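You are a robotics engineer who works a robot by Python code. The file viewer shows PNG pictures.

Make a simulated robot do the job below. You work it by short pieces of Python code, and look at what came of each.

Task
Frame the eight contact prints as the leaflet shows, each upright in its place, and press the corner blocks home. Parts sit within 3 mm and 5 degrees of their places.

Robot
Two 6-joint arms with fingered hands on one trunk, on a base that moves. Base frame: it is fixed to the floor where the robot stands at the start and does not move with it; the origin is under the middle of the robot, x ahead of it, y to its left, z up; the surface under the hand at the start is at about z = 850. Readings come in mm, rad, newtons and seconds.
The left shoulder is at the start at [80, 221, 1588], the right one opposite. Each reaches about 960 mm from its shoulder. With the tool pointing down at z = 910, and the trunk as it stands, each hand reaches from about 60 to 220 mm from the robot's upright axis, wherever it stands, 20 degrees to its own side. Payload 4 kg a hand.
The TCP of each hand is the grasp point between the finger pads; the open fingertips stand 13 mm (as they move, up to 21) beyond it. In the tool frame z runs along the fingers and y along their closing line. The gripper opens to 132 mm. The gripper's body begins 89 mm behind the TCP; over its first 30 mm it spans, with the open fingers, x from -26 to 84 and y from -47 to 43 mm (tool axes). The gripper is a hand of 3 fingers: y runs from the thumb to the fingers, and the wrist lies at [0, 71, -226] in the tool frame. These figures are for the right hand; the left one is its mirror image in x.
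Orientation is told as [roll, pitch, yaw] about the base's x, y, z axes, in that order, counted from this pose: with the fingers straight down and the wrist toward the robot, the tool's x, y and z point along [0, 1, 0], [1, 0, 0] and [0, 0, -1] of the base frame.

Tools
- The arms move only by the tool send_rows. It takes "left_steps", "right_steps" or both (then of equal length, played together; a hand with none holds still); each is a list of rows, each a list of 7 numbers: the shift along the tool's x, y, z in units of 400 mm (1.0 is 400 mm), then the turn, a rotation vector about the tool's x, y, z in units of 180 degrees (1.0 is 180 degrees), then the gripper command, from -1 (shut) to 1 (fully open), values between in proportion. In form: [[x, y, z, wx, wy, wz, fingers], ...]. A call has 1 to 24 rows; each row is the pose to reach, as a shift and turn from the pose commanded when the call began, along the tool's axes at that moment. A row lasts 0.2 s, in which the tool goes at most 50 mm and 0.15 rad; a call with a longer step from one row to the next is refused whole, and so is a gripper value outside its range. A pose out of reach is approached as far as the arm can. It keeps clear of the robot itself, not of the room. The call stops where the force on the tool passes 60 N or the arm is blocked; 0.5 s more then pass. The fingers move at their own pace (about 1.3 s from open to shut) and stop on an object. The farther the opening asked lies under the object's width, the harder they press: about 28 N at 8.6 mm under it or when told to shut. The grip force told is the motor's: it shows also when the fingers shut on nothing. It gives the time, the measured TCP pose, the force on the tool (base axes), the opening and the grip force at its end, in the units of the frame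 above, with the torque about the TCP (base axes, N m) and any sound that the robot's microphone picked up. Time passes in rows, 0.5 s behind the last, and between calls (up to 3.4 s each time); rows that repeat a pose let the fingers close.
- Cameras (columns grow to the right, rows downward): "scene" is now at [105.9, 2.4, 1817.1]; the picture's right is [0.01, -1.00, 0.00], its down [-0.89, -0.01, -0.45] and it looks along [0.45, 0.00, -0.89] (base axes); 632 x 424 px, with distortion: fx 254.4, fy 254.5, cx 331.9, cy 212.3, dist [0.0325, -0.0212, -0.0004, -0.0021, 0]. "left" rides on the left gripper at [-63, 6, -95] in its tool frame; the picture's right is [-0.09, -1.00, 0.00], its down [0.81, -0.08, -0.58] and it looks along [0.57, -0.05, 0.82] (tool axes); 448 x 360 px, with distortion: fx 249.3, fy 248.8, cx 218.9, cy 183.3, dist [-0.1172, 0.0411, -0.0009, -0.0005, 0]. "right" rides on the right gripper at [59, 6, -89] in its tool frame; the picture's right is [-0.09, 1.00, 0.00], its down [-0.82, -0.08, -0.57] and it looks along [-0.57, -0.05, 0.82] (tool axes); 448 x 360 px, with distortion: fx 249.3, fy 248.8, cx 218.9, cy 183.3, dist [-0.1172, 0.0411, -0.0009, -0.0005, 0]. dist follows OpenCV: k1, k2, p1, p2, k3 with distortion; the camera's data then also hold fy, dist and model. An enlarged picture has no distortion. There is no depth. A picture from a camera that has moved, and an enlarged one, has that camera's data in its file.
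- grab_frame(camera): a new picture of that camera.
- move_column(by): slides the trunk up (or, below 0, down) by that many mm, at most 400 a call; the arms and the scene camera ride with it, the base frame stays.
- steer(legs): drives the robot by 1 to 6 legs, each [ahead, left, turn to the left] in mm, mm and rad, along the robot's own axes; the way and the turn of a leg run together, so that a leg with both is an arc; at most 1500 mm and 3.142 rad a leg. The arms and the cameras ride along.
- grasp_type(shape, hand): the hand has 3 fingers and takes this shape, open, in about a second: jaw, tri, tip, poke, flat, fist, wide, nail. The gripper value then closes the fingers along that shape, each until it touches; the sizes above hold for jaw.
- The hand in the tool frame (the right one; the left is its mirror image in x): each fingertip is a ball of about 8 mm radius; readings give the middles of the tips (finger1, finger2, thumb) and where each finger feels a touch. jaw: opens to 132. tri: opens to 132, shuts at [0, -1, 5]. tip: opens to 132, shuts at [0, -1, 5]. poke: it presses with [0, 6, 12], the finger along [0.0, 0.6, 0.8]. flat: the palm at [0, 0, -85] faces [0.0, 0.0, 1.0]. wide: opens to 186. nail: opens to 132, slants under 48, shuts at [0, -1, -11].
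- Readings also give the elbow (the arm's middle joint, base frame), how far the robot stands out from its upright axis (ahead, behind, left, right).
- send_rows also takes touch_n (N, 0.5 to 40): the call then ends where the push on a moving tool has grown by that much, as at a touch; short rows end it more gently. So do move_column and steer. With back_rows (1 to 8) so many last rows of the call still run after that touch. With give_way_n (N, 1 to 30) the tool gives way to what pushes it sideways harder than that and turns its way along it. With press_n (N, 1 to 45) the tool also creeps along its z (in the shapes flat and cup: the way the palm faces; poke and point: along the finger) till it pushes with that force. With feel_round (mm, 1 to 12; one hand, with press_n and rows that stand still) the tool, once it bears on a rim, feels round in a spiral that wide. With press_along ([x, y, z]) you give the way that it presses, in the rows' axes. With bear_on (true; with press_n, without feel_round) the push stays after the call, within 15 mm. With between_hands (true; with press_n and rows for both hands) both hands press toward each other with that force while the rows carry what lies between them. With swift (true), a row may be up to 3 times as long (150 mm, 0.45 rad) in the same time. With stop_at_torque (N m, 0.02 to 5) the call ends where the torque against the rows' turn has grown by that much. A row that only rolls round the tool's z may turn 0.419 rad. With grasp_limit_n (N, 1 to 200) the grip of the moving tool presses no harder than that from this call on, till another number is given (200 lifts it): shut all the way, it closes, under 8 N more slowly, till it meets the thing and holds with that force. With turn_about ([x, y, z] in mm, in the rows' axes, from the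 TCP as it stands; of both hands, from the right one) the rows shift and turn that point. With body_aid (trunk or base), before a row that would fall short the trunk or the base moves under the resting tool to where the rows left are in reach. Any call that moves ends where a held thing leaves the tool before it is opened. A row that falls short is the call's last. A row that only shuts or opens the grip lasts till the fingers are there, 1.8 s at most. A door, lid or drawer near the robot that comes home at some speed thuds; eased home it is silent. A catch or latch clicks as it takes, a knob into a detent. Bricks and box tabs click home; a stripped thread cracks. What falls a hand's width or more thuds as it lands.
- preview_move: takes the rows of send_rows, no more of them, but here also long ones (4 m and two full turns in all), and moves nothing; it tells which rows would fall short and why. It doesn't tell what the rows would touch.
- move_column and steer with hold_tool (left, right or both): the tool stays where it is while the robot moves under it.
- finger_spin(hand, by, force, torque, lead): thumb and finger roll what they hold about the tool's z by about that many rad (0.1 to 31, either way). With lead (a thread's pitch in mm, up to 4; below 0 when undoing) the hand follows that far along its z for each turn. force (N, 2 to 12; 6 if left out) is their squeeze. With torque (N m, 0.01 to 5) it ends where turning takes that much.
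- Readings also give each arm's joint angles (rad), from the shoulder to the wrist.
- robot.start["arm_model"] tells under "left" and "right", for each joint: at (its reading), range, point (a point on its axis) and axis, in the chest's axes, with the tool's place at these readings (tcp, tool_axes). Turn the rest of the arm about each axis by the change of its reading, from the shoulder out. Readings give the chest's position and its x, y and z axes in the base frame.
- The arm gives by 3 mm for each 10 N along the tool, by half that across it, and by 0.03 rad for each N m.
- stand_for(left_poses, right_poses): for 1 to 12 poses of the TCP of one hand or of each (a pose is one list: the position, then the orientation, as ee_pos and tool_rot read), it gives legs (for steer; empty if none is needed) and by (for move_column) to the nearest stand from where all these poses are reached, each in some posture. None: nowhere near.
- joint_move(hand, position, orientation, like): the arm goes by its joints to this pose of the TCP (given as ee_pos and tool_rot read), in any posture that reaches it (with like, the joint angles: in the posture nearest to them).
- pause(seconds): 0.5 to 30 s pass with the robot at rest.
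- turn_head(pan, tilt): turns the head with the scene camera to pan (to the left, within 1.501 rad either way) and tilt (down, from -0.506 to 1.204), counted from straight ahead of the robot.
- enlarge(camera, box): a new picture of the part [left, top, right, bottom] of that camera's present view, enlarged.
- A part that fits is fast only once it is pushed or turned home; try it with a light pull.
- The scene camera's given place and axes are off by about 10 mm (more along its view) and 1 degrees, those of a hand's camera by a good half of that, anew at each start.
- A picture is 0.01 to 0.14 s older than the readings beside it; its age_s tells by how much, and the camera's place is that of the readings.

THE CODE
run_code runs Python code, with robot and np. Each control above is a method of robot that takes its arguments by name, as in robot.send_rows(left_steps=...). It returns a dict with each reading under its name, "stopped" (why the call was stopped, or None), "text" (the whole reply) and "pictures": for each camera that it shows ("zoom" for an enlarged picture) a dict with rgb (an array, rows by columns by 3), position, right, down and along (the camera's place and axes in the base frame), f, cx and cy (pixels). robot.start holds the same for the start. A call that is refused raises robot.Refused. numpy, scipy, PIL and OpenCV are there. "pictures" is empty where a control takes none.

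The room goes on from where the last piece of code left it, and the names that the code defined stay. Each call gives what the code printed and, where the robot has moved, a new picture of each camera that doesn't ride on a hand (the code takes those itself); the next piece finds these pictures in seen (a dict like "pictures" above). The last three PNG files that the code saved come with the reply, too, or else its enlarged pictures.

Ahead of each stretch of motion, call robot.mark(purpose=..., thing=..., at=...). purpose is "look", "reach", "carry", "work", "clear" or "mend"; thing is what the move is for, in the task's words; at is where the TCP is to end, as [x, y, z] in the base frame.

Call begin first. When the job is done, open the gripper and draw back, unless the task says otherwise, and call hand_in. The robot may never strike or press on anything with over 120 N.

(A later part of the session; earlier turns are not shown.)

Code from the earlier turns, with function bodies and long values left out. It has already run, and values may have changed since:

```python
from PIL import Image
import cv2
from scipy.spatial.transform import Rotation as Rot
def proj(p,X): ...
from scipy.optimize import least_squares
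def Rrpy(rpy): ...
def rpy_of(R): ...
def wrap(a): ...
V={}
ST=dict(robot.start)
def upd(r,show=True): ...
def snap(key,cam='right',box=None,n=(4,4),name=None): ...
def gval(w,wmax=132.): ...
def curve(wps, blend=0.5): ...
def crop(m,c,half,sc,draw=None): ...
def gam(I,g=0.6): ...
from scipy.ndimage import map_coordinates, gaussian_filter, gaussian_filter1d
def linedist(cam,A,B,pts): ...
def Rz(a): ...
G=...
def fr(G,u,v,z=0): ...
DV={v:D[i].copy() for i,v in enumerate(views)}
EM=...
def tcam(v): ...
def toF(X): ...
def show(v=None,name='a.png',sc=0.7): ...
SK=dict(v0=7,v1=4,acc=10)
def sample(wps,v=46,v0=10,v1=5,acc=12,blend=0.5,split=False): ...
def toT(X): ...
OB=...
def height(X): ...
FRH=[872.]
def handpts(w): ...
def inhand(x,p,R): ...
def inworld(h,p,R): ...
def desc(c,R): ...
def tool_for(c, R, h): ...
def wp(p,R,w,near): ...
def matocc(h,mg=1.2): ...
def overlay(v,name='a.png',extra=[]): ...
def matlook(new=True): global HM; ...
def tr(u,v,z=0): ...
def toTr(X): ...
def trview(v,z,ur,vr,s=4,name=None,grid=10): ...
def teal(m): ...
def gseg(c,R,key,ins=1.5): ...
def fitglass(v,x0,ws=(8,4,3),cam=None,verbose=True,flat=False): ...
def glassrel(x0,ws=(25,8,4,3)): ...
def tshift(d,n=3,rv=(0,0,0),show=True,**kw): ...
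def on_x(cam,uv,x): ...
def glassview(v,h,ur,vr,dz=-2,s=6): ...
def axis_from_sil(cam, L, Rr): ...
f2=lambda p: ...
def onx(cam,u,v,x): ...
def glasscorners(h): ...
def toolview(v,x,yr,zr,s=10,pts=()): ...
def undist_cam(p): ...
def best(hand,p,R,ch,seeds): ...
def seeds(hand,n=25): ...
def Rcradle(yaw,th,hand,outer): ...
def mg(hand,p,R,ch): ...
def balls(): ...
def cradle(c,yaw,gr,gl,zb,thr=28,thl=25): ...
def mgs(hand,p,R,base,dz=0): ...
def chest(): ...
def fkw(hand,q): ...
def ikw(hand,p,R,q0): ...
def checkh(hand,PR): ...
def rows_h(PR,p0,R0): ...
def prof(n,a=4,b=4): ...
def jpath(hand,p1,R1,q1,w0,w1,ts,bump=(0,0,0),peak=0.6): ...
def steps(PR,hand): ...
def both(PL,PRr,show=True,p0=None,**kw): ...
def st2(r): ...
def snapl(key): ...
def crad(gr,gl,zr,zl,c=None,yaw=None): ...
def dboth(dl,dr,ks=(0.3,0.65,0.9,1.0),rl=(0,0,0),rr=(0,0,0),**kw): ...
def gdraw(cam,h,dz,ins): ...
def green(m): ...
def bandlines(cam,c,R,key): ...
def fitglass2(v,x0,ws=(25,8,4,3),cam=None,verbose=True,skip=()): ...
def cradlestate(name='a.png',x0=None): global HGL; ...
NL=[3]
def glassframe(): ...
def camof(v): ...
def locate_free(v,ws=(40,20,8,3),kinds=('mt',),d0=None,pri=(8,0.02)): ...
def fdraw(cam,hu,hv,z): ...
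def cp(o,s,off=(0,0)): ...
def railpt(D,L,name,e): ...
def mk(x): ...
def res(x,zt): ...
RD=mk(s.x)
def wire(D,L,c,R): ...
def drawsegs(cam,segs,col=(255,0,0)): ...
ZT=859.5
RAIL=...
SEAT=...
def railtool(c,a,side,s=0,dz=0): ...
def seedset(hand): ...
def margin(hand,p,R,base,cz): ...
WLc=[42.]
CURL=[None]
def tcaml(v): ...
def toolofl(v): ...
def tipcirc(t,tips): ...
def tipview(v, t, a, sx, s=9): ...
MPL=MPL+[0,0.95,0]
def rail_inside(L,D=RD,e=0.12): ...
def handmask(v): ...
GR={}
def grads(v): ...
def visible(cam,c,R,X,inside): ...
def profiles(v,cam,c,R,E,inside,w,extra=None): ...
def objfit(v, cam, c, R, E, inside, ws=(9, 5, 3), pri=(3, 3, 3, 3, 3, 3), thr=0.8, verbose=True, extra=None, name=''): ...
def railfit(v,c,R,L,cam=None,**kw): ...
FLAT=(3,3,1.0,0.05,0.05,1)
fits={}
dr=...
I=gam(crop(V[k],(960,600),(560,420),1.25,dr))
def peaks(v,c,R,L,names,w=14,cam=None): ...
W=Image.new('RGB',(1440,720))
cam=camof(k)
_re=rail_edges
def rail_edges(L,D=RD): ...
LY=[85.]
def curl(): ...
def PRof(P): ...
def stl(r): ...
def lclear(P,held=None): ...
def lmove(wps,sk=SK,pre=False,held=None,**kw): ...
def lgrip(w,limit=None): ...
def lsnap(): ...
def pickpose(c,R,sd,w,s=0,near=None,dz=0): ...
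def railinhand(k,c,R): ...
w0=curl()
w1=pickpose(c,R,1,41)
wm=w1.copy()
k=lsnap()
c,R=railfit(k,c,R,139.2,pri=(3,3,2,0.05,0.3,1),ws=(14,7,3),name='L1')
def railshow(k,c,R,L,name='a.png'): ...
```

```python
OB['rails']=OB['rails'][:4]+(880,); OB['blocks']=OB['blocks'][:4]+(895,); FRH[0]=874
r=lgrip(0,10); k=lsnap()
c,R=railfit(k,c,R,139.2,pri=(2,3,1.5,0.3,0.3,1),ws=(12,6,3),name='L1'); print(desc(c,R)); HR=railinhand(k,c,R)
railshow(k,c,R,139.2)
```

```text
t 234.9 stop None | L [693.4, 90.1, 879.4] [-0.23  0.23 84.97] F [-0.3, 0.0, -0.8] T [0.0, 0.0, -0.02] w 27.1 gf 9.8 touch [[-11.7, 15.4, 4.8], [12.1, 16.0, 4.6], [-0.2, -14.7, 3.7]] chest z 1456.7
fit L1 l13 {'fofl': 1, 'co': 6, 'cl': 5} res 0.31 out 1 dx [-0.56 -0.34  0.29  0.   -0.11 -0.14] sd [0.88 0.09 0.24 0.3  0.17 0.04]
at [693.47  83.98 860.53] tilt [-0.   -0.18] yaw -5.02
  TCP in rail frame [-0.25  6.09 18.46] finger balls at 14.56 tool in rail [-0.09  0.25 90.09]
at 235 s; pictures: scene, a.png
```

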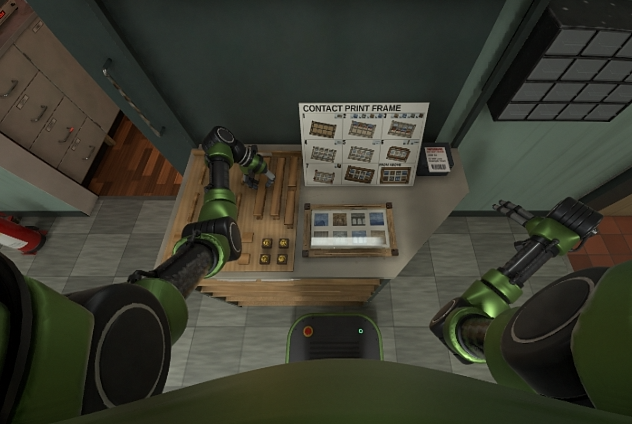

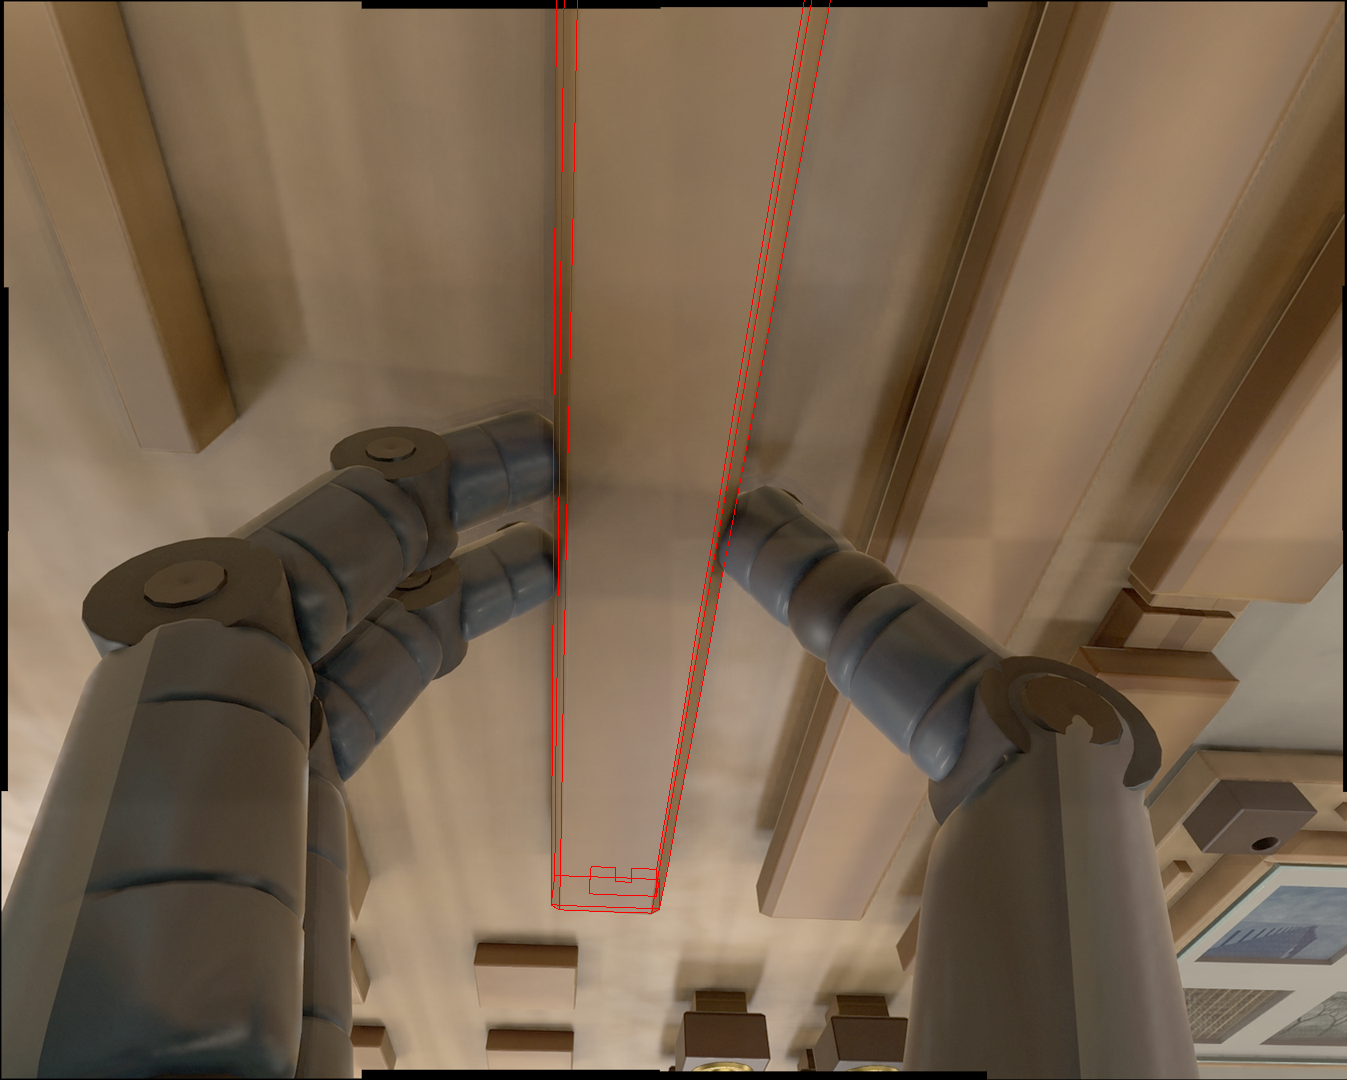

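```python
def lshoulder():
    c,A=chest(); return c+A@np.array([74.6,219.1,0])
def leanpose(p,yaw,w,lam):
    d=p-lshoulder(); az=np.degrees(np.arctan2(d[1],d[0])); ax=Rz(az)@np.array([0,-1.,0])
    return wp(p,Rot.from_rotvec(ax*np.radians(lam)).as_matrix()@Rrpy(np.radians([0,0,yaw])),w,yaw)
def leanpath(wps,lam=22,width=95,n=40,mid=8):
    # level waypoints in, dense waypoints out; the hand leans outward where its wrist would pass its limit
    C,s=curve(wps,0.5); out=[]
    for u in np.linspace(0,s[-1],n):
        x=np.array([np.interp(u,s,C[:,j]) for j in range(7)]); d=x[:3]-lshoulder(); rel=wrap(x[5]-np.degrees(np.arctan2(d[1],d[0]))-mid)
        f=np.cos(np.pi/2*min(1,abs(rel)/width))**2*min(1,max(0,(u-25)/90))*min(1,max(0,(s[-1]-u-25)/90))
        y=leanpose(x[:3],x[5],x[6],lam*f); y[3:5]+=x[3:5]; out.append(y)
    out[0]=np.array(wps[0]); out[-1]=np.array(wps[-1]); return out
def railheld(h,L):
    R=Rot.from_rotvec(h[3:]).as_matrix(); return np.array([h[:3]+R@[a,b,z] for a in np.linspace(-L,L,7) for b,z in((-10,0),(10,0),(20,9))])
def seatpose(name,h,dz,near,w=0,off=(0,0)):
    c,a=SEAT[name]; p,Rt=tool_for(c+Rz(a)@[off[0],off[1],dz],Rz(a),h); return wp(p,Rt,w,near)
w0=curl(); w1=seatpose('back',HR,13,-184); print(np.round(w0,1),np.round(w1,1))
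wps=[w0,np.r_[w0[:2]+[-4,0],925,0,0,85,0],np.r_[580,10,955,0,0,45,0],np.r_[500,-90,960,0,0,-45,0],np.r_[505,-190,935,0,0,-150,0],np.r_[w1[:2]+[-6,1],912,0,0,w1[5],0],w1]
W_=leanpath(wps,20); P=lmove(W_,pre=True,held=railheld(HR,139.2))
print([ (np.round(x[:6]).astype(int).tolist()) for x in P[::4]])
print('max frame u of rail',max(toF(x[:3]+Rrpy(np.radians(x[3:6]))@q)[0] for x in P for q in railheld(HR,139.2) if toF(x[:3]+Rrpy(np.radians(x[3:6]))@q)[1]<200))
```

```text
[693.7  90.1 879.   -0.3   0.3  85.1   0. ] [ 575.5 -226.4  894.9   -0.1    0.3 -183.8    0. ]
[21, 22] step 26.4 0.138 
 margin [0.31, 0.26, 0.18, 0.1, 0.03, -0.05, -0.13, -0.2, -0.26, -0.31, -0.35, -0.39, -0.42, -0.45, -0.47, -0.5, -0.52, -0.53, -0.54, -0.54, -0.54, -0.53, -0.52, -0.49, -0.44, -0.39, -0.33, -0.26, -0.19, -0.11, -0.03, 0.05, 0.13, 0.2, 0.28, 0.37, 0.46, 0.56, 0.65, 0.63, 0.58, 0.54, 0.54] 
 clear [-13, 3, 23, 27, 27, 30, 18, 39, 39, 36, 38, 35, 38, 43, 47, 52, 57, 56, 53, 51, 49, 48, 51, 49, 50, 50, 50, 51, 51, 51, 51, 50, 48, 46, 44, 41, 37, 33, 28, 24, 15, 5, 2] 
 q [-0.61  0.26  0.    1.47 -0.42 -1.16 -2.47] left hand would fall short: row 6, 7, 8, 9, 10, 11, 12, 13, 14, 15, 16, 17, 18, 19, 20, 21 (row 6: joint 5 at its end (1 is at the shoulder); short by 15.0 mm and 0.07 rad; no clear posture reaches the last pose from here; it does with the base -212.0 mm ahead and -212.0 to the left; it does with the tool turned by [0.0, -0.524, 0.052] rad about the base axes; with body_aid the robot looks for a place from which the rows are in reach)
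[[693, 90, 886, 0, 0, 85], [643, 56, 938, -5, -2, 68], [575, 2, 955, -9, -9, 38], [546, -32, 957, -7, -18, 8], [520, -65, 959, 1, -19, -22], [504, -89, 959, 6, -15, -45], [501, -111, 955, 6, -8, -67], [502, -139, 948, 2, -1, -96], [504, -168, 941, 0, 0, -126], [520, -197, 930, 0, 0, -157], [566, -223, 908, 0, 0, -181]]
max frame u of rail 231.12586518178304
at 235 s; pictures: scene
```

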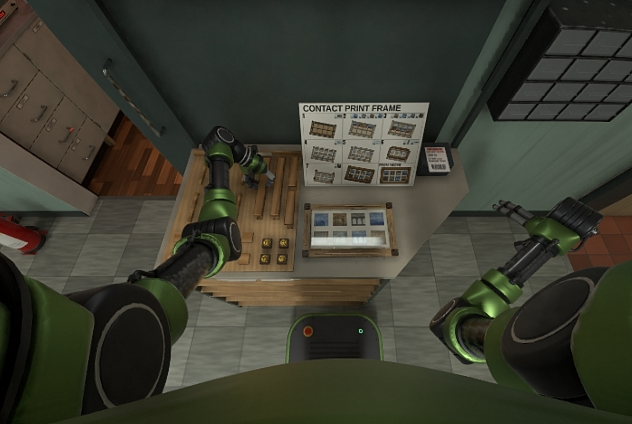

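```python
sh=lshoulder(); print(sh)
def needlean(p,yaw,target=0.06):
    for lam in range(0,70,3):
        x=leanpose(np.array(p,float),yaw,0,lam); q=np.array([0.2,0.3,0,1.4,-0.3,-1.7,0.]); q[6]=np.radians(wrap(yaw-np.degrees(np.arctan2(p[1]-sh[1],p[0]-sh[0]))))
        q,e,m_=ikw('left',x[:3],Rrpy(np.radians(x[3:6])),q)
        if e<2e-3 and m_>target: return lam
    return -1
for z in(915,935):
    for r_ in(380,450,520,580,640):
        print(z,r_,[needlean([sh[0]+r_,sh[1],z],y) for y in(90,70,50,30,10,-10,-30,-50,-70,-90)])
```

```text
[ 134.14   78.37 1456.58]
915 380 [0, 15, 27, 33, 36, 36, 33, 27, 15, 0]
915 450 [0, 12, 24, 33, 36, 36, 33, 24, 12, 0]
915 520 [0, 3, 21, 30, 33, 33, 30, 21, 3, 0]
915 580 [0, 0, 0, 24, 27, 27, 24, 0, 0, 0]
915 640 [0, 6, 12, 15, 15, 15, 15, 12, 6, 0]
935 380 [0, 18, 30, 36, 39, 39, 36, 30, 18, 0]
935 450 [0, 15, 27, 36, 39, 39, 36, 27, 15, 0]
935 520 [0, 9, 24, 33, 36, 36, 33, 24, 9, 0]
935 580 [0, 0, 15, 27, 33, 33, 27, 15, 0, 0]
935 640 [0, 3, 9, 12, 12, 12, 12, 9, 3, 0]
at 235 s; pictures: none, as the robot has not moved
```

```python
from scipy.ndimage import maximum_filter1d
def leanpath(wps,target=0.08,n=44):
    C,s=curve(wps,0.5); X=[np.array([np.interp(u,s,C[:,j]) for j in range(7)]) for u in np.linspace(0,s[-1],n)]; q=np.array(ST['left_joint angles']); lam=[]
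    for x in X:
        for l_ in range(0,60,2):
            y=leanpose(x[:3],x[5],x[6],l_); q2,e,m_=ikw('left',y[:3],Rrpy(np.radians(y[3:6])),q)
            if e<2e-3 and m_>target: break
        else: l_=0; q2=q; print('no lean works at',np.round(x))
        lam.append(l_); q=q2
    lam=np.array(lam,float); sm=np.maximum(lam,gaussian_filter1d(maximum_filter1d(lam,3),1.5)); sm=gaussian_filter1d(sm,0.8); sm[:2]=0; sm[-2:]=0; print('lean',np.round(sm).astype(int).tolist())
    out=[]
    for x,l_ in zip(X,sm): y=leanpose(x[:3],x[5],x[6],l_); y[3:5]+=x[3:5]; out.append(y)
    out[0]=np.array(wps[0]); out[-1]=np.array(wps[-1]); return out
def leafgap(P,held):
    # horizontal distance from the leaning leaflet
    o=[]
    for x in P:
        X=x[:3]+np.vstack([handpts(x[6])*[-1,1,1],held])@Rrpy(np.radians(x[3:6])).T; F=np.array([toF(a) for a in X])
        du=np.maximum(0,190+(F[:,2]-850)*0.5-F[:,0]); dv=np.maximum(0,F[:,1]-165); o.append(np.hypot(du,dv).min())
    return np.round(o).astype(int)
wps=[w0,np.r_[w0[:2]+[3,0],922,0,0,85,0],np.r_[750,125,935,0,0,45,0],np.r_[752,130,938,0,0,-35,0],np.r_[660,70,935,0,0,-85,0],np.r_[540,-90,925,0,0,-125,0],np.r_[w1[:2]+[-12,8],912,0,0,w1[5]+3,0],w1]
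W_=leanpath(wps); held=railheld(HR,139.2); P=lmove(W_,pre=True,held=held); print('leaflet',leafgap(P,held).tolist())
print('max x',max((x[:3]+Rrpy(np.radians(x[3:6]))@q)[0] for x in P for q in np.vstack([held,handpts(30)*[-1,1,1]])))
print('rail min z',[int(min((x[:3]+Rrpy(np.radians(x[3:6]))@q)[2] for q in held)) for x in P])
```

```text
lean [0, 0, 0, 0, 1, 1, 3, 5, 9, 14, 19, 25, 27, 28, 28, 28, 26, 24, 21, 18, 14, 12, 12, 11, 9, 7, 5, 2, 1, 0, 0, 0, 0, 0, 0, 0, 0, 0, 0, 0, 0, 0, 0, 0]
[22, 22] step 38.6 0.138 
 margin [0.31, 0.27, 0.21, 0.16, 0.13, 0.11, 0.11, 0.09, 0.06, 0.05, 0.05, 0.07, 0.09, 0.09, 0.09, 0.09, 0.09, 0.09, 0.08, 0.07, 0.07, 0.07, 0.07, 0.08, 0.08, 0.1, 0.11, 0.13, 0.14, 0.16, 0.18, 0.2, 0.23, 0.27, 0.33, 0.39, 0.47, 0.54, 0.61, 0.68, 0.62, 0.57, 0.54, 0.54] 
 clear [-13, 4, 7, 12, 15, 19, 23, 28, 27, 23, 21, 21, 26, 33, 29, 22, 17, 12, 10, 11, 13, 14, 14, 14, 15, 17, 22, 27, 31, 33, 17, -56, -14, 11, 10, 8, 27, 19, 23, 22, 20, 12, 4, 2] 
 q [-0.61  0.26  0.    1.47 -0.42 -1.16 -2.47] every row is in reach
leaflet [79, 83, 90, 97, 106, 106, 97, 89, 82, 75, 70, 65, 62, 61, 61, 61, 62, 64, 68, 76, 86, 94, 103, 105, 94, 90, 91, 79, 77, 87, 38, 4, 20, 38, 51, 61, 69, 79, 90, 85, 80, 70, 61, 58]
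max x 857.8670971393117
rail min z [866, 883, 901, 906, 908, 909, 908, 905, 901, 898, 896, 897, 902, 909, 908, 902, 896, 892, 890, 891, 893, 893, 894, 894, 894, 897, 901, 907, 911, 912, 911, 910, 908, 906, 904, 902, 900, 899, 897, 895, 893, 885, 878, 876]
at 235 s; pictures: scene
```

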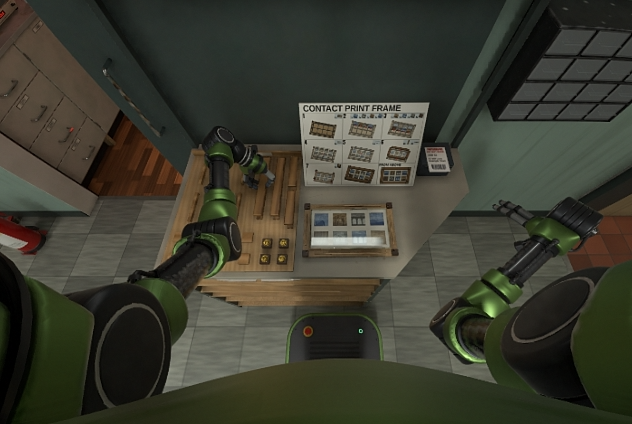

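```python
wps=[w0,np.r_[w0[:2]+[3,0],926,0,0,85,0],np.r_[755,125,942,0,0,48,0],np.r_[757,135,947,0,0,-38,0],np.r_[650,70,942,0,0,-88,0],np.r_[515,-50,936,0,0,-103,0],np.r_[510,-170,925,0,0,-150,0],np.r_[w1[:2]+[-10,3],913,0,0,w1[5]+1,0],w1]
W_=leanpath(wps,n=48); P=lmove(W_,pre=True,held=held); print('leaflet',leafgap(P,held).tolist())
print('max x',max((x[:3]+Rrpy(np.radians(x[3:6]))@q)[0] for x in P for q in np.vstack([held,handpts(30)*[-1,1,1]])))
print('rail min z',[int(min((x[:3]+Rrpy(np.radians(x[3:6]))@q)[2] for q in held)) for x in P])
```

```text
lean [0, 0, 0, 0, 1, 1, 3, 5, 9, 13, 19, 25, 26, 24, 23, 25, 27, 27, 25, 20, 16, 13, 12, 13, 12, 11, 9, 7, 4, 3, 2, 2, 3, 3, 3, 2, 1, 1, 0, 0, 0, 0, 0, 0, 0, 0, 0, 0]
[22, 23] step 44.3 0.142 
 margin [0.31, 0.27, 0.2, 0.15, 0.12, 0.11, 0.11, 0.08, 0.06, 0.05, 0.07, 0.07, 0.05, 0.04, 0.05, 0.07, 0.08, 0.07, 0.06, 0.06, 0.06, 0.07, 0.07, 0.08, 0.09, 0.1, 0.11, 0.12, 0.12, 0.11, 0.1, 0.1, 0.11, 0.15, 0.2, 0.27, 0.33, 0.41, 0.49, 0.58, 0.66, 0.63, 0.57, 0.54, 0.54] 
 clear [-13, 4, 10, 17, 21, 27, 32, 35, 30, 26, 24, 29, 36, 41, 35, 28, 22, 20, 22, 24, 25, 24, 22, 20, 21, 24, 29, 34, 37, 21, 17, 15, 15, 16, 16, 36, 34, 32, 30, 27, 24, 22, 15, 5, 2] 
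 q [-0.61  0.26  0.    1.47 -0.42 -1.16 -2.47] every row is in reach
leaflet [79, 83, 90, 98, 107, 107, 99, 91, 83, 77, 71, 67, 64, 64, 65, 65, 66, 69, 75, 85, 96, 104, 113, 108, 99, 97, 94, 87, 96, 78, 48, 55, 70, 77, 83, 90, 98, 105, 111, 114, 99, 88, 75, 62, 58]
max x 863.7947138237379
rail min z [867, 884, 904, 911, 914, 914, 913, 909, 904, 901, 900, 905, 913, 920, 915, 908, 902, 900, 901, 904, 904, 903, 901, 900, 900, 904, 909, 914, 916, 915, 912, 909, 909, 910, 910, 909, 908, 906, 903, 901, 898, 896, 889, 879, 876]
at 235 s; pictures: scene
```

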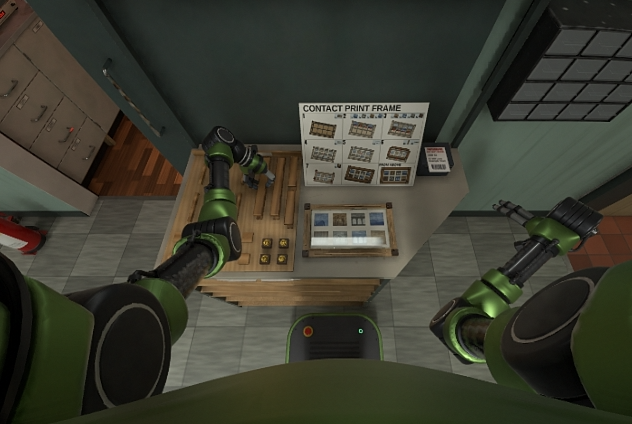

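```python
w1=seatpose('back',HR,16,-184); wps[-1]=w1; wps[-2][2]=916
W_=leanpath(wps,n=48)
robot.mark(purpose='carry',thing='long rail',at=[float(a) for a in np.round(w1[:3])])
r=lmove(W_); k=lsnap(); show(k,'a.png',0.8)
locate_free(k,ws=(22,8,3),kinds=('mt','po'),pri=(2,0.002))
snap('s10','scene',box=None); m=V['s10']
uv=proj(camof('s10'),[fr(G,130,190,870),fr(G,-120,-190,870)]); I=Image.fromarray(m['rgb']).crop((int(uv[0,0])-20,int(uv[0,1])-60,int(uv[1,0])+20,int(uv[1,1])+10)); I.resize((I.width*2,I.height*2),Image.BICUBIC).save('b.png')
```

```text
lean [0, 0, 0, 0, 1, 1, 3, 5, 9, 13, 19, 25, 26, 24, 23, 25, 27, 27, 25, 20, 16, 13, 12, 13, 12, 11, 9, 7, 4, 3, 2, 2, 3, 3, 3, 2, 1, 1, 0, 0, 0, 0, 0, 0, 0, 0, 0, 0]
t 245.2 stop None | L [576.4, -226.7, 897.1] [ -0.17   0.06 176.3 ] F [-0.2, 0.3, -0.5] T [0.0, 0.04, 0.03] w 27.2 gf 9.9 touch [[-12.5, 14.3, 5.2], [11.5, 14.6, 4.8], [0.0, -15.9, 4.5]] chest z 1456.8
located l14 9 res 0.16 out 0 [-4.34 -0.82  1.8 ] [-0.04 -0.06  0.1 ]
at 245 s; pictures: scene, a.png, b.png
```

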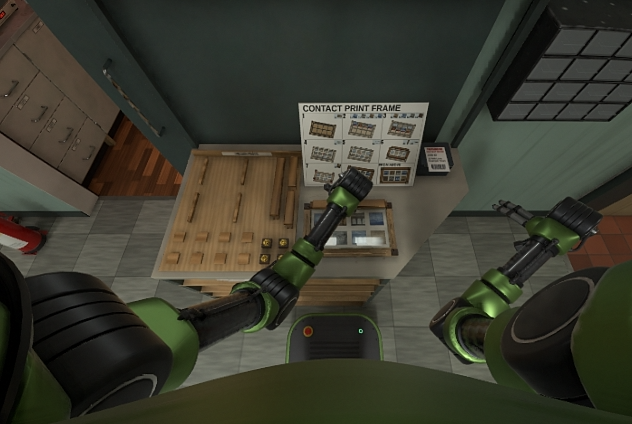

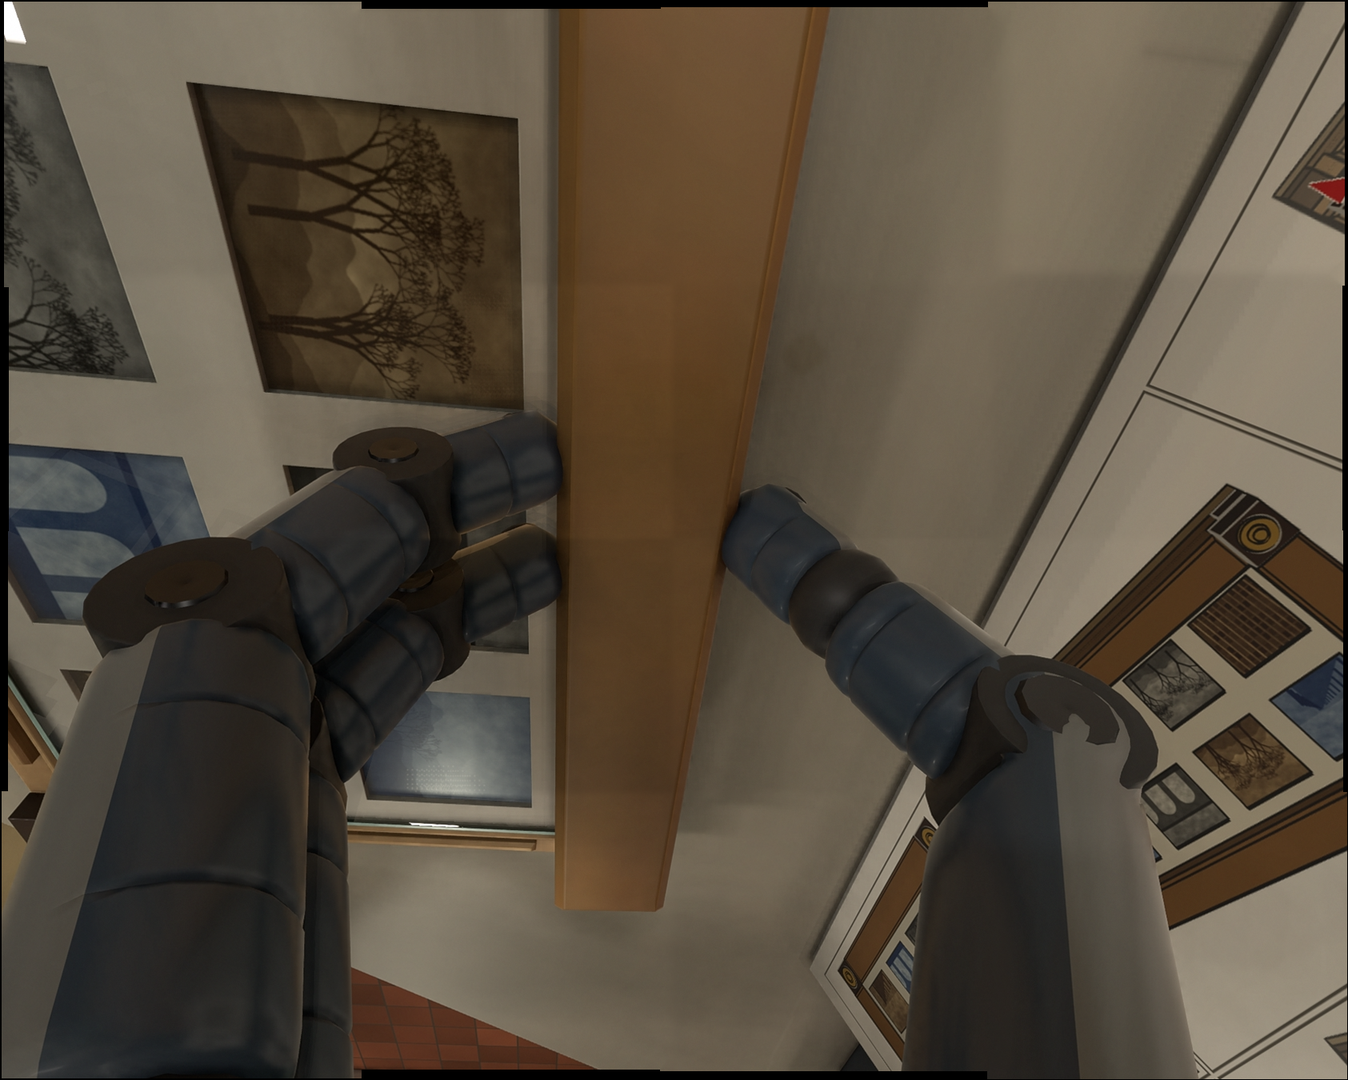

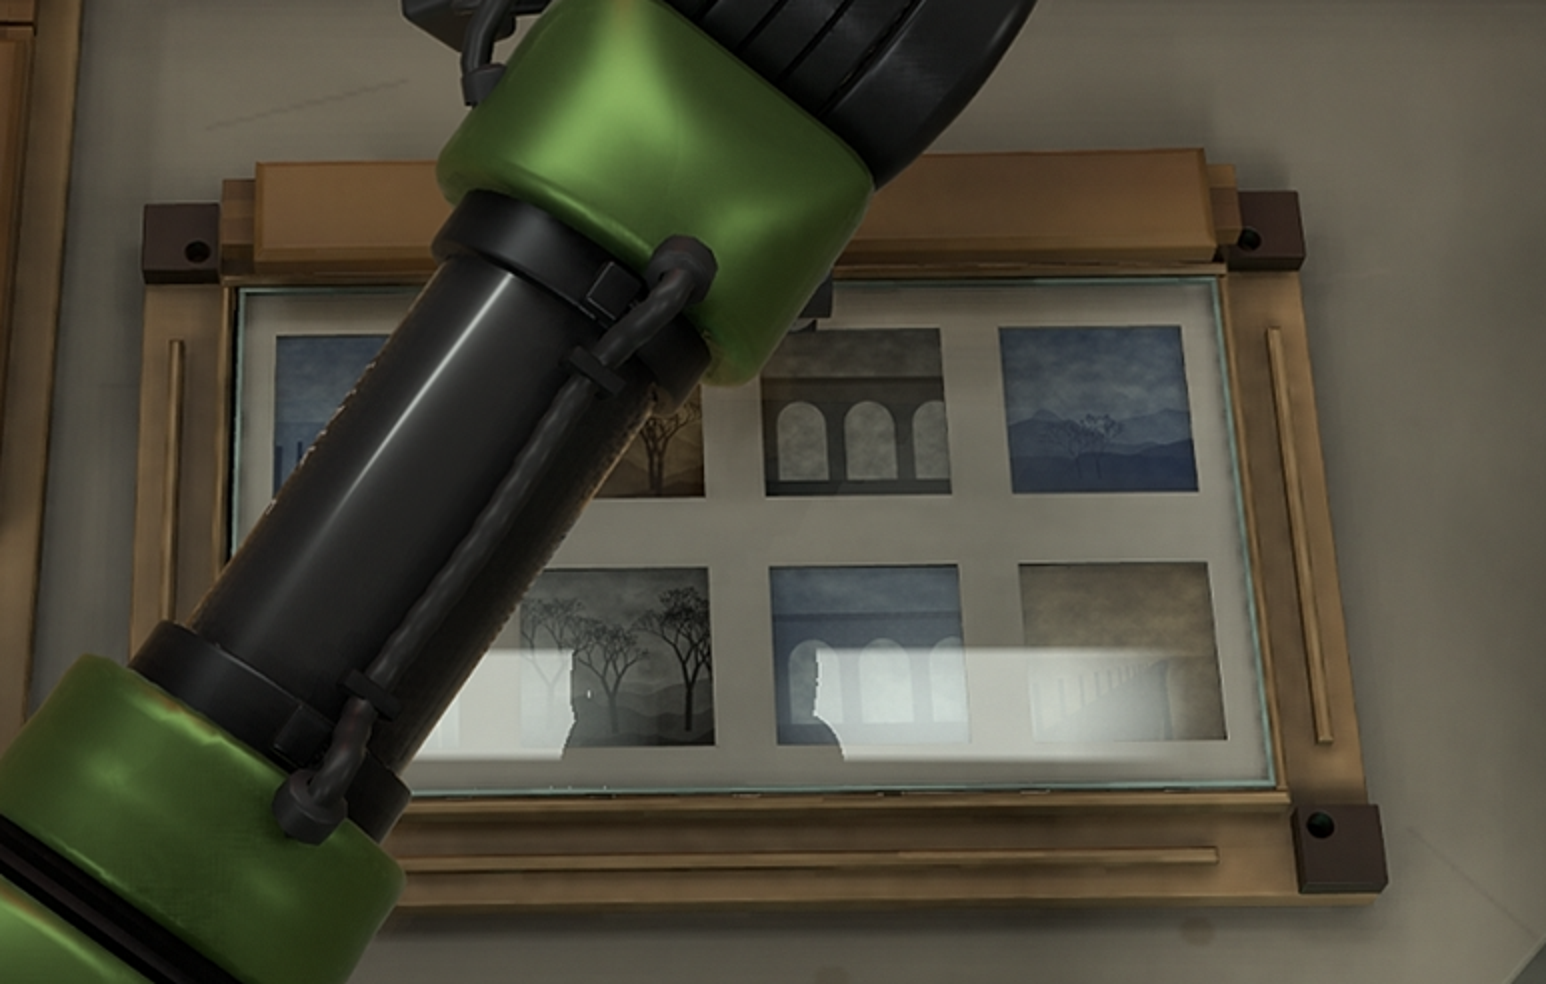

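```python
def seatrel(name,c,R):
    s,a=SEAT[name]; Rs=Rz(a); d=Rs.T@(c-s); e=Rot.from_matrix(Rs.T@R).as_euler('xyz',degrees=True); print('  vs seat: along %.2f  inward %.2f  up %.2f | roll %.2f pitch %.2f yaw %.2f'%(*d,*e)); return d,e
def scenefit(key,c,R,L,pri):
    p=robot.grab_frame(camera='scene')['pictures']['scene']; uv=proj(p,[fr(G,a,b,880) for a in(-120,130) for b in(-185,185)])
    snap(key,'scene',box=[uv[:,0].min(),uv[:,1].min(),uv[:,0].max(),uv[:,1].max()],n=(2,2))
    locate_free(key,ws=(25,8,3,2),kinds=('mt','po'),d0=DV.get(SLAST[0]),pri=(2.5,0.01)); SLAST[0]=key
    return railfit(key,c,R,L,pri=pri,ws=(7,4,2.5),name='s')
SLAST=[None]
p,Rt=toolofl(k); c,R=inworld(HR,p,Rt); seatrel('back',c,R)
c,R=railfit(k,c,R,139.2,pri=(0.5,3,1.5,1,1,1),ws=(12,6,3),name='L1'); seatrel('back',c,R); railinhand(k,c,R)
cs_,Rs_=scenefit('s11',c,R,139.2,(3,1,0.3,0.3,0.3,0.3)); seatrel('back',cs_,Rs_)
def endsview(key,c,R,L,name='a.png',extra=[]):
    W=Image.new('RGB',(1440,1080)); cam=camof(key)
    posts=[[fr(G,a*79,b*140,872.3),fr(G,a*100,b*140,872.3)] for a in(-1,1) for b in(-1,1)]+[[fr(G,a*79,b*140,872.3),fr(G,a*79,b*161,872.3)] for a in(-1,1) for b in(-1,1)]
    for i,e in enumerate((1,-1)):
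        u=proj(cam,c+R@[e*(L-3),3,5])[0]; W.paste(gam(crop(V[key],u,(72,54),5)),(i*720,0)); W.paste(gam(crop(V[key],u,(72,54),5,drawsegs(cam,wire(RD,L,c,R))+drawsegs(cam,posts,(0,255,0)))),(i*720,540))
    W.save(name)
endsview('s11',cs_,Rs_,139.2)
```

```text
vs seat: along -0.50  inward 0.52  up 16.46 | roll 0.19 pitch -0.11 yaw 0.10
fit L1 l14 {'fofl': 1, 'co': 5, 'cl': 5} res 0.16 out 0 dx [-0.1  -0.45 -0.81  0.08  0.11  0.19] sd [0.45 0.26 0.21 0.99 0.14 0.03]
  vs seat: along -0.60  inward 0.08  up 15.65 | roll 0.27 pitch 0.00 yaw 0.29
  TCP in rail frame [-0.16  6.57 19.26] finger balls at 15.36 tool in rail [-0.2   0.33 89.9 ]
located s11 16 res 0.16 out 0 [ 1.74 -0.09 -0.23] [0.07 0.15 0.02]
fit s s11 {'fofl': 2, 'cocl': 2, 'toti': 2, 'tobo': 2, 'tisi': 2, 'co': 6, 'cl': 8, 'bl': 8} res 1.03 out 6 dx [-0.36  0.09 -0.07  0.57 -0.01 -0.03] sd [0.15 0.19 0.28 0.25 0.25 0.14]
  vs seat: along -0.97  inward 0.16  up 15.58 | roll 0.84 pitch -0.01 yaw 0.26
at 245 s; pictures: a.png
```

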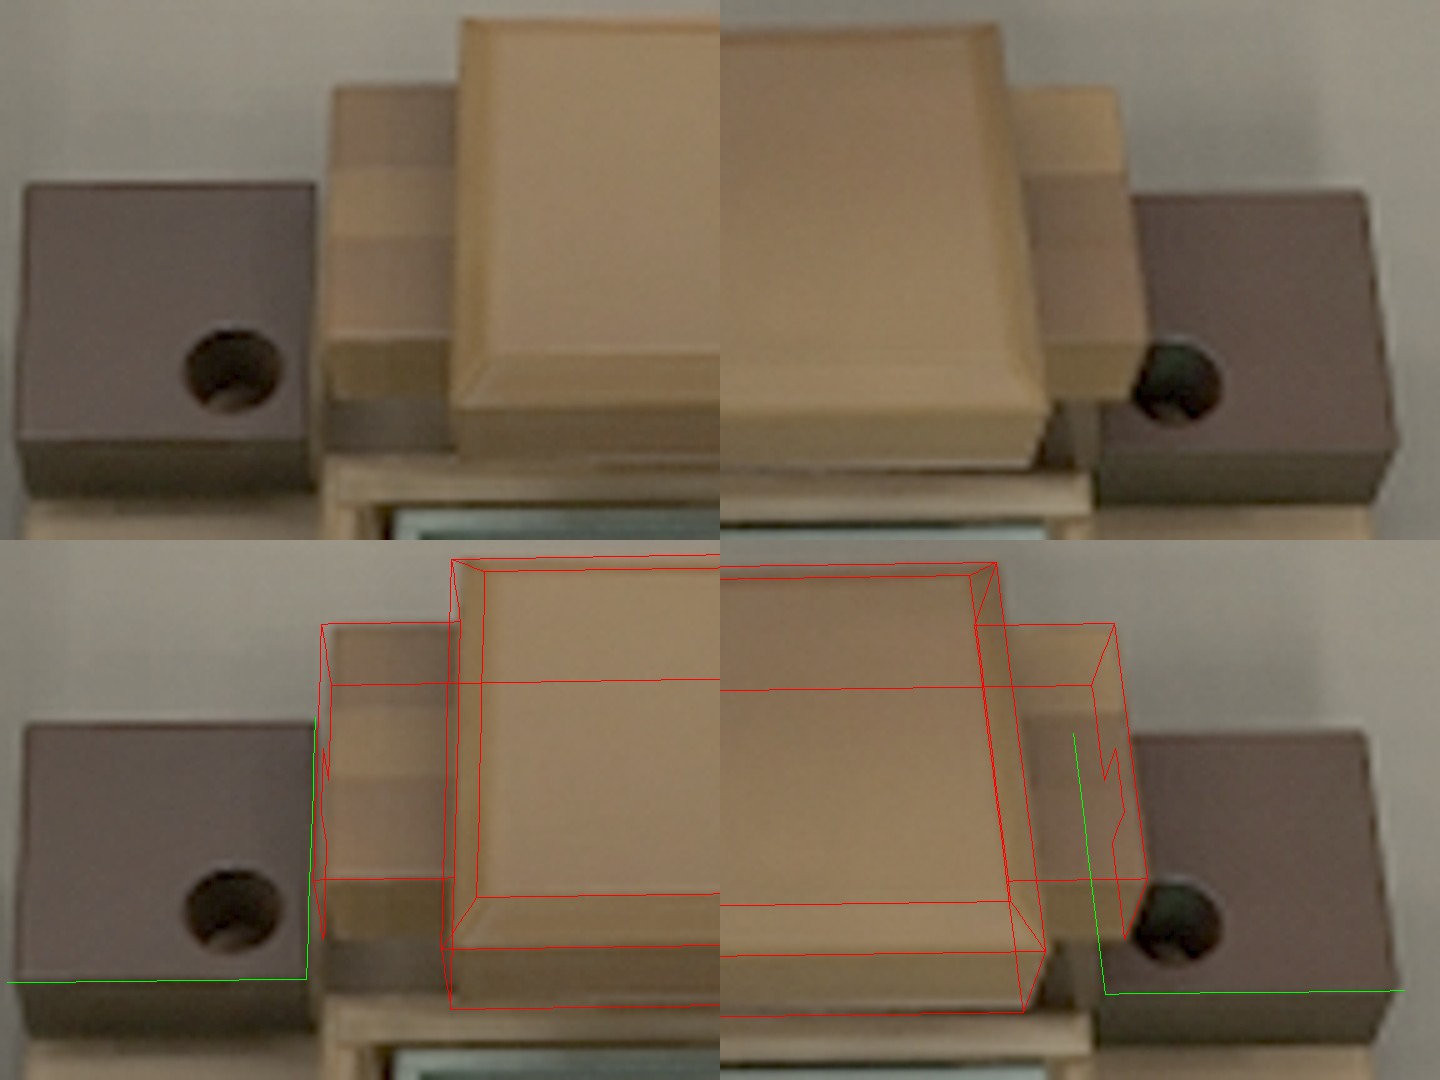

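```python
RD['Ll']=138.85; LL=138.85
def ldelta(path,**kw):
    # path: list of (world shift, world turn in deg) from the present commanded pose
    Rt=toolofl(CURL[0])[1]; rows=[[float(a) for a in np.r_[Rt.T@np.array(d,float)/400,Rt.T@np.array(rv,float)/180,gval(WLc[0],132.)]] for d,rv in path]
    r=upd(robot.send_rows(left_steps=rows,**kw),False); stl(r); return r
def seatdown(name,d,e,up,**kw):
    Rs=Rz(SEAT[name][1]); lat=Rs@[-d[0],-d[1],0]; rv=Rs@np.array([0,-e[1],-e[2]]); dz=up-d[2]
    return ldelta([(lat*a+[0,0,dz*b],rv*a) for a,b in[(0.6,0.1),(1,0.28),(1,0.52),(1,0.76),(1,0.92),(1,1)]],**kw)
def railcheck(name,L,scene=True):
    global HR
    k=lsnap(); locate_free(k,ws=(12,6,3),kinds=('mt','po'),d0=DLAST[0],pri=(2,0.002)); DLAST[0]=DV[k]
    c,R=inworld(HR,*toolofl(k)); c,R=railfit(k,c,R,L,pri=(0.5,2,1.5,0.7,1.5,1),ws=(12,6,3),name='L'); d,e=seatrel(name,c,R); HR=railinhand(k,c,R)
    if scene:
        key='s%d'%NS[0]; NS[0]+=1; c2,R2=scenefit(key,c,R,L,(3,1,0.3,0.3,0.3,0.3)); d2,e2=seatrel(name,c2,R2); endsview(key,c2,R2,L); return d,e,d2,e2
    return d,e
DLAST=[DV[k]]; NS=[12]
c=c+R@[-0.6,0,0]; HR=inhand(np.r_[c,Rot.from_matrix(R).as_rotvec()],*toolofl(k))
robot.mark(purpose='carry',thing='long rail',at=[576.,-226.,887.])
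r=seatdown('back',[-1.2,0.1,15.6],[0,0,0.28],4.9)
out=railcheck('back',LL); show(CURL[0],'b.png',0.6)
```

```text
t 246.9 stop None | L [576.1, -225.3, 886.8] [ -0.4    0.06 175.96] F [-0.7, 0.0, -0.5] T [0.01, 0.0, 0.0] w 27.2 gf 9.7 touch [[-12.0, 15.4, 5.5], [12.4, 15.1, 5.4], [-0.2, -15.9, 4.6]] chest z 1456.8
located l15 8 res 0.12 out 0 [-2.68 -0.11  1.48] [ 0.01  0.03 -0.07]
fit L l15 {'fofl': 1, 'co': 6, 'cl': 5} res 0.64 out 2 dx [-0.38 -0.    0.57  0.14  0.52  0.02] sd [0.47 0.19 0.2  0.69 0.14 0.04]
  vs seat: along 0.17  inward 0.23  up 4.89 | roll 0.47 pitch 0.43 yaw -0.02
  TCP in rail frame [ 0.65  6.62 18.68] finger balls at 14.78 tool in rail [-0.72  0.47 89.88]
located s12 15 res 0.17 out 0 [ 1.94  0.05 -0.26] [0.06 0.16 0.04]
fit s s12 {'fofl': 2, 'cocl': 2, 'toti': 2, 'tobo': 2, 'tisi': 2, 'co': 6, 'cl': 9, 'bl': 8} res 1.11 out 10 dx [ 0.16  0.17 -0.2   0.42 -0.29 -0.15] sd [0.12 0.19 0.27 0.26 0.24 0.14]
  vs seat: along 0.34  inward 0.39  up 4.69 | roll 0.89 pitch 0.14 yaw -0.17
at 247 s; pictures: scene, a.png, b.png
```

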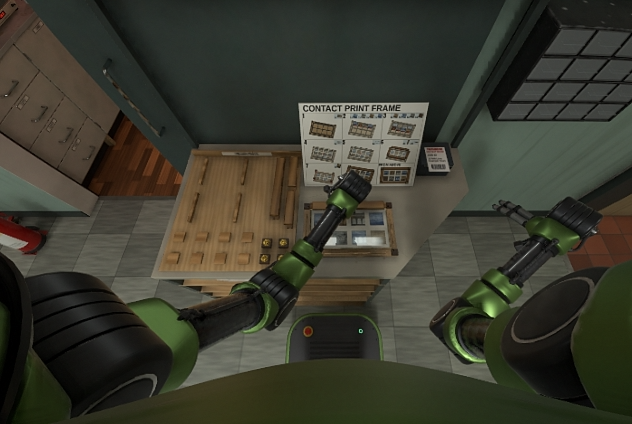

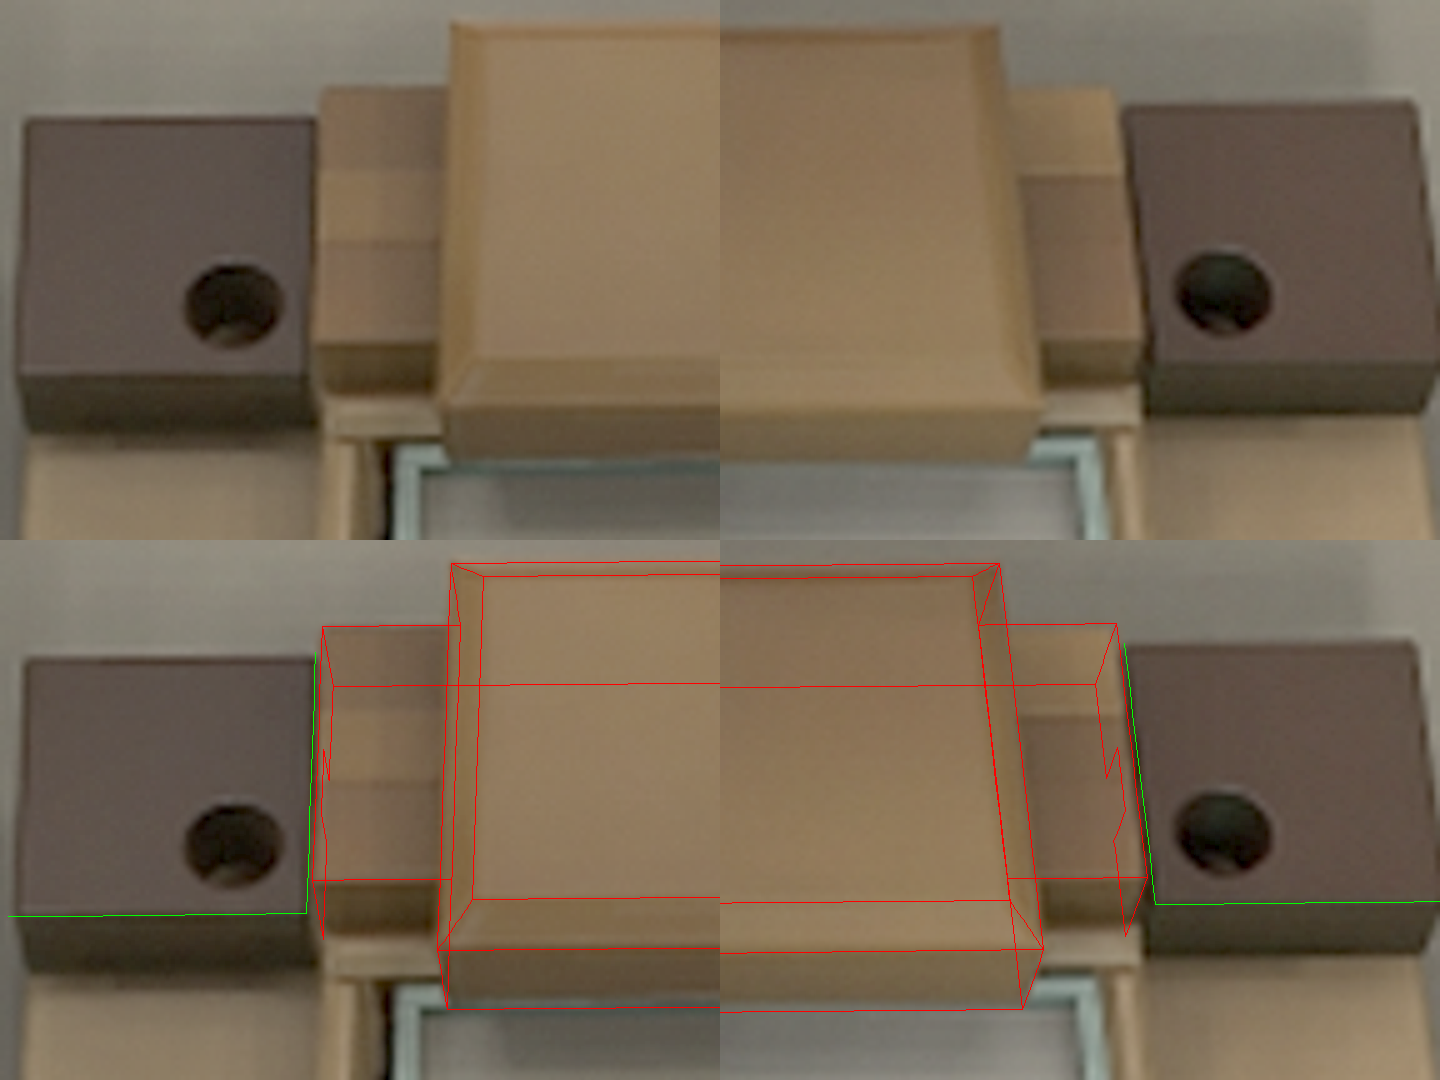

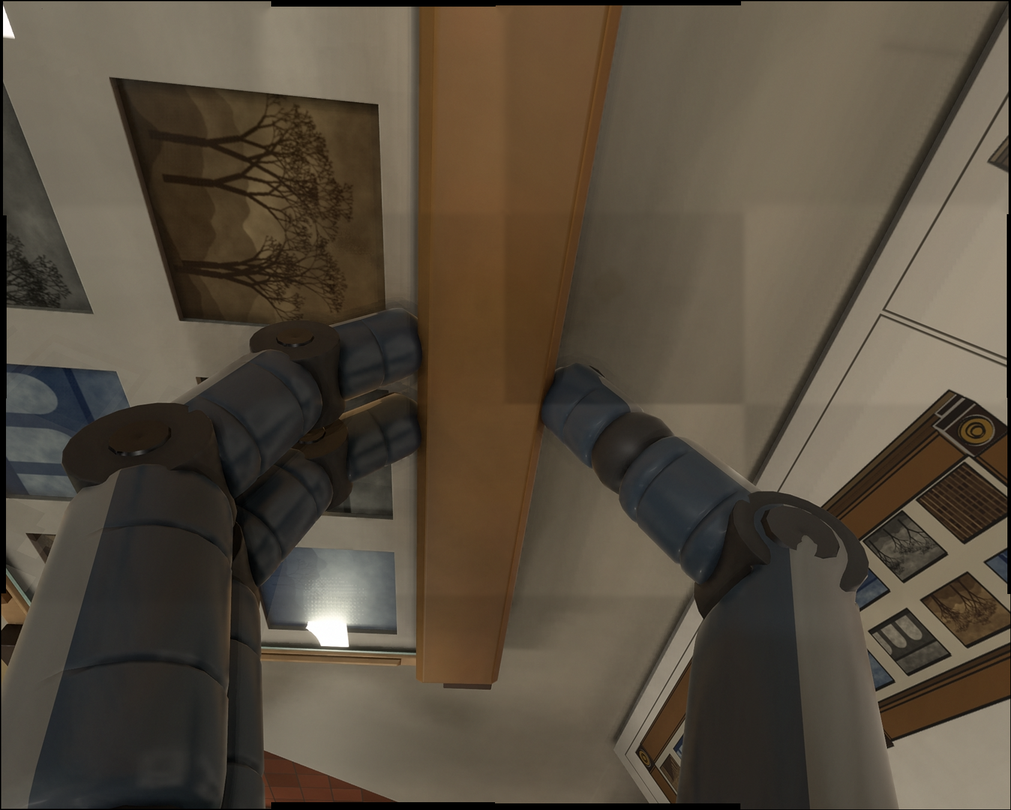

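```python
def lrelease(d,w):
    Rt=toolofl(CURL[0])[1]; t=Rt.T@np.array(d,float)/400
    r=upd(robot.send_rows(left_steps=[[*map(float,t),0,0,0,-1.0],[*map(float,t),0,0,0,gval(w,132.)]]),False); WLc[0]=w; stl(r); return r
robot.mark(purpose='clear',thing='long rail',at=[576.,-225.,886.])
r=lrelease([0,0,-0.8],39)
def seated(name,L):
    k=lsnap(); locate_free(k,ws=(12,6,3),kinds=('mt','po'),d0=DLAST[0],pri=(2,0.002)); DLAST[0]=DV[k]; s,a=SEAT[name]
    c,R=railfit(k,s,Rz(a),L,pri=(0.7,2,3,1,1,1),ws=(14,6,3),name='L'); seatrel(name,c,R)
    key='s%d'%NS[0]; NS[0]+=1; c2,R2=scenefit(key,c,R,L,(3,1,1,0.5,0.5,0.3)); seatrel(name,c2,R2); endsview(key,c2,R2,L)
seated('back',LL)
```

```text
t 248.1 stop None | L [575.9, -224.4, 886.1] [ -0.4    0.06 176.01] F [-0.5, -0.4, 0.3] T [0.01, 0.0, 0.01] w 38.9 gf 0.2 touch None chest z 1456.8
located l16 10 res 0.2 out 0 [-2.64 -0.09  1.45] [-0.03  0.05 -0.02]
fit L l16 {'fofl': 1, 'co': 7, 'cl': 7} res 0.21 out 0 dx [-0.07  0.01 -0.11  0.02 -0.09 -0.05] sd [0.58 0.26 0.21 0.98 0.16 0.03]
  vs seat: along -0.07  inward 0.01  up -0.11 | roll 0.02 pitch -0.09 yaw -0.05
located s13 16 res 0.19 out 0 [ 1.9  -0.05 -0.14] [0.07 0.16 0.02]
fit s s13 {'fofl': 2, 'cocl': 2, 'toti': 2, 'tobo': 2, 'tisi': 2, 'co': 6, 'cl': 9, 'bl': 9} res 0.71 out 7 dx [ 0.44 -0.22 -0.24  0.66  0.05  0.02] sd [0.12 0.34 0.59 0.32 0.32 0.18]
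  vs seat: along 0.38  inward -0.21  up -0.35 | roll 0.68 pitch -0.05 yaw -0.04
at 248 s; pictures: scene, a.png
```

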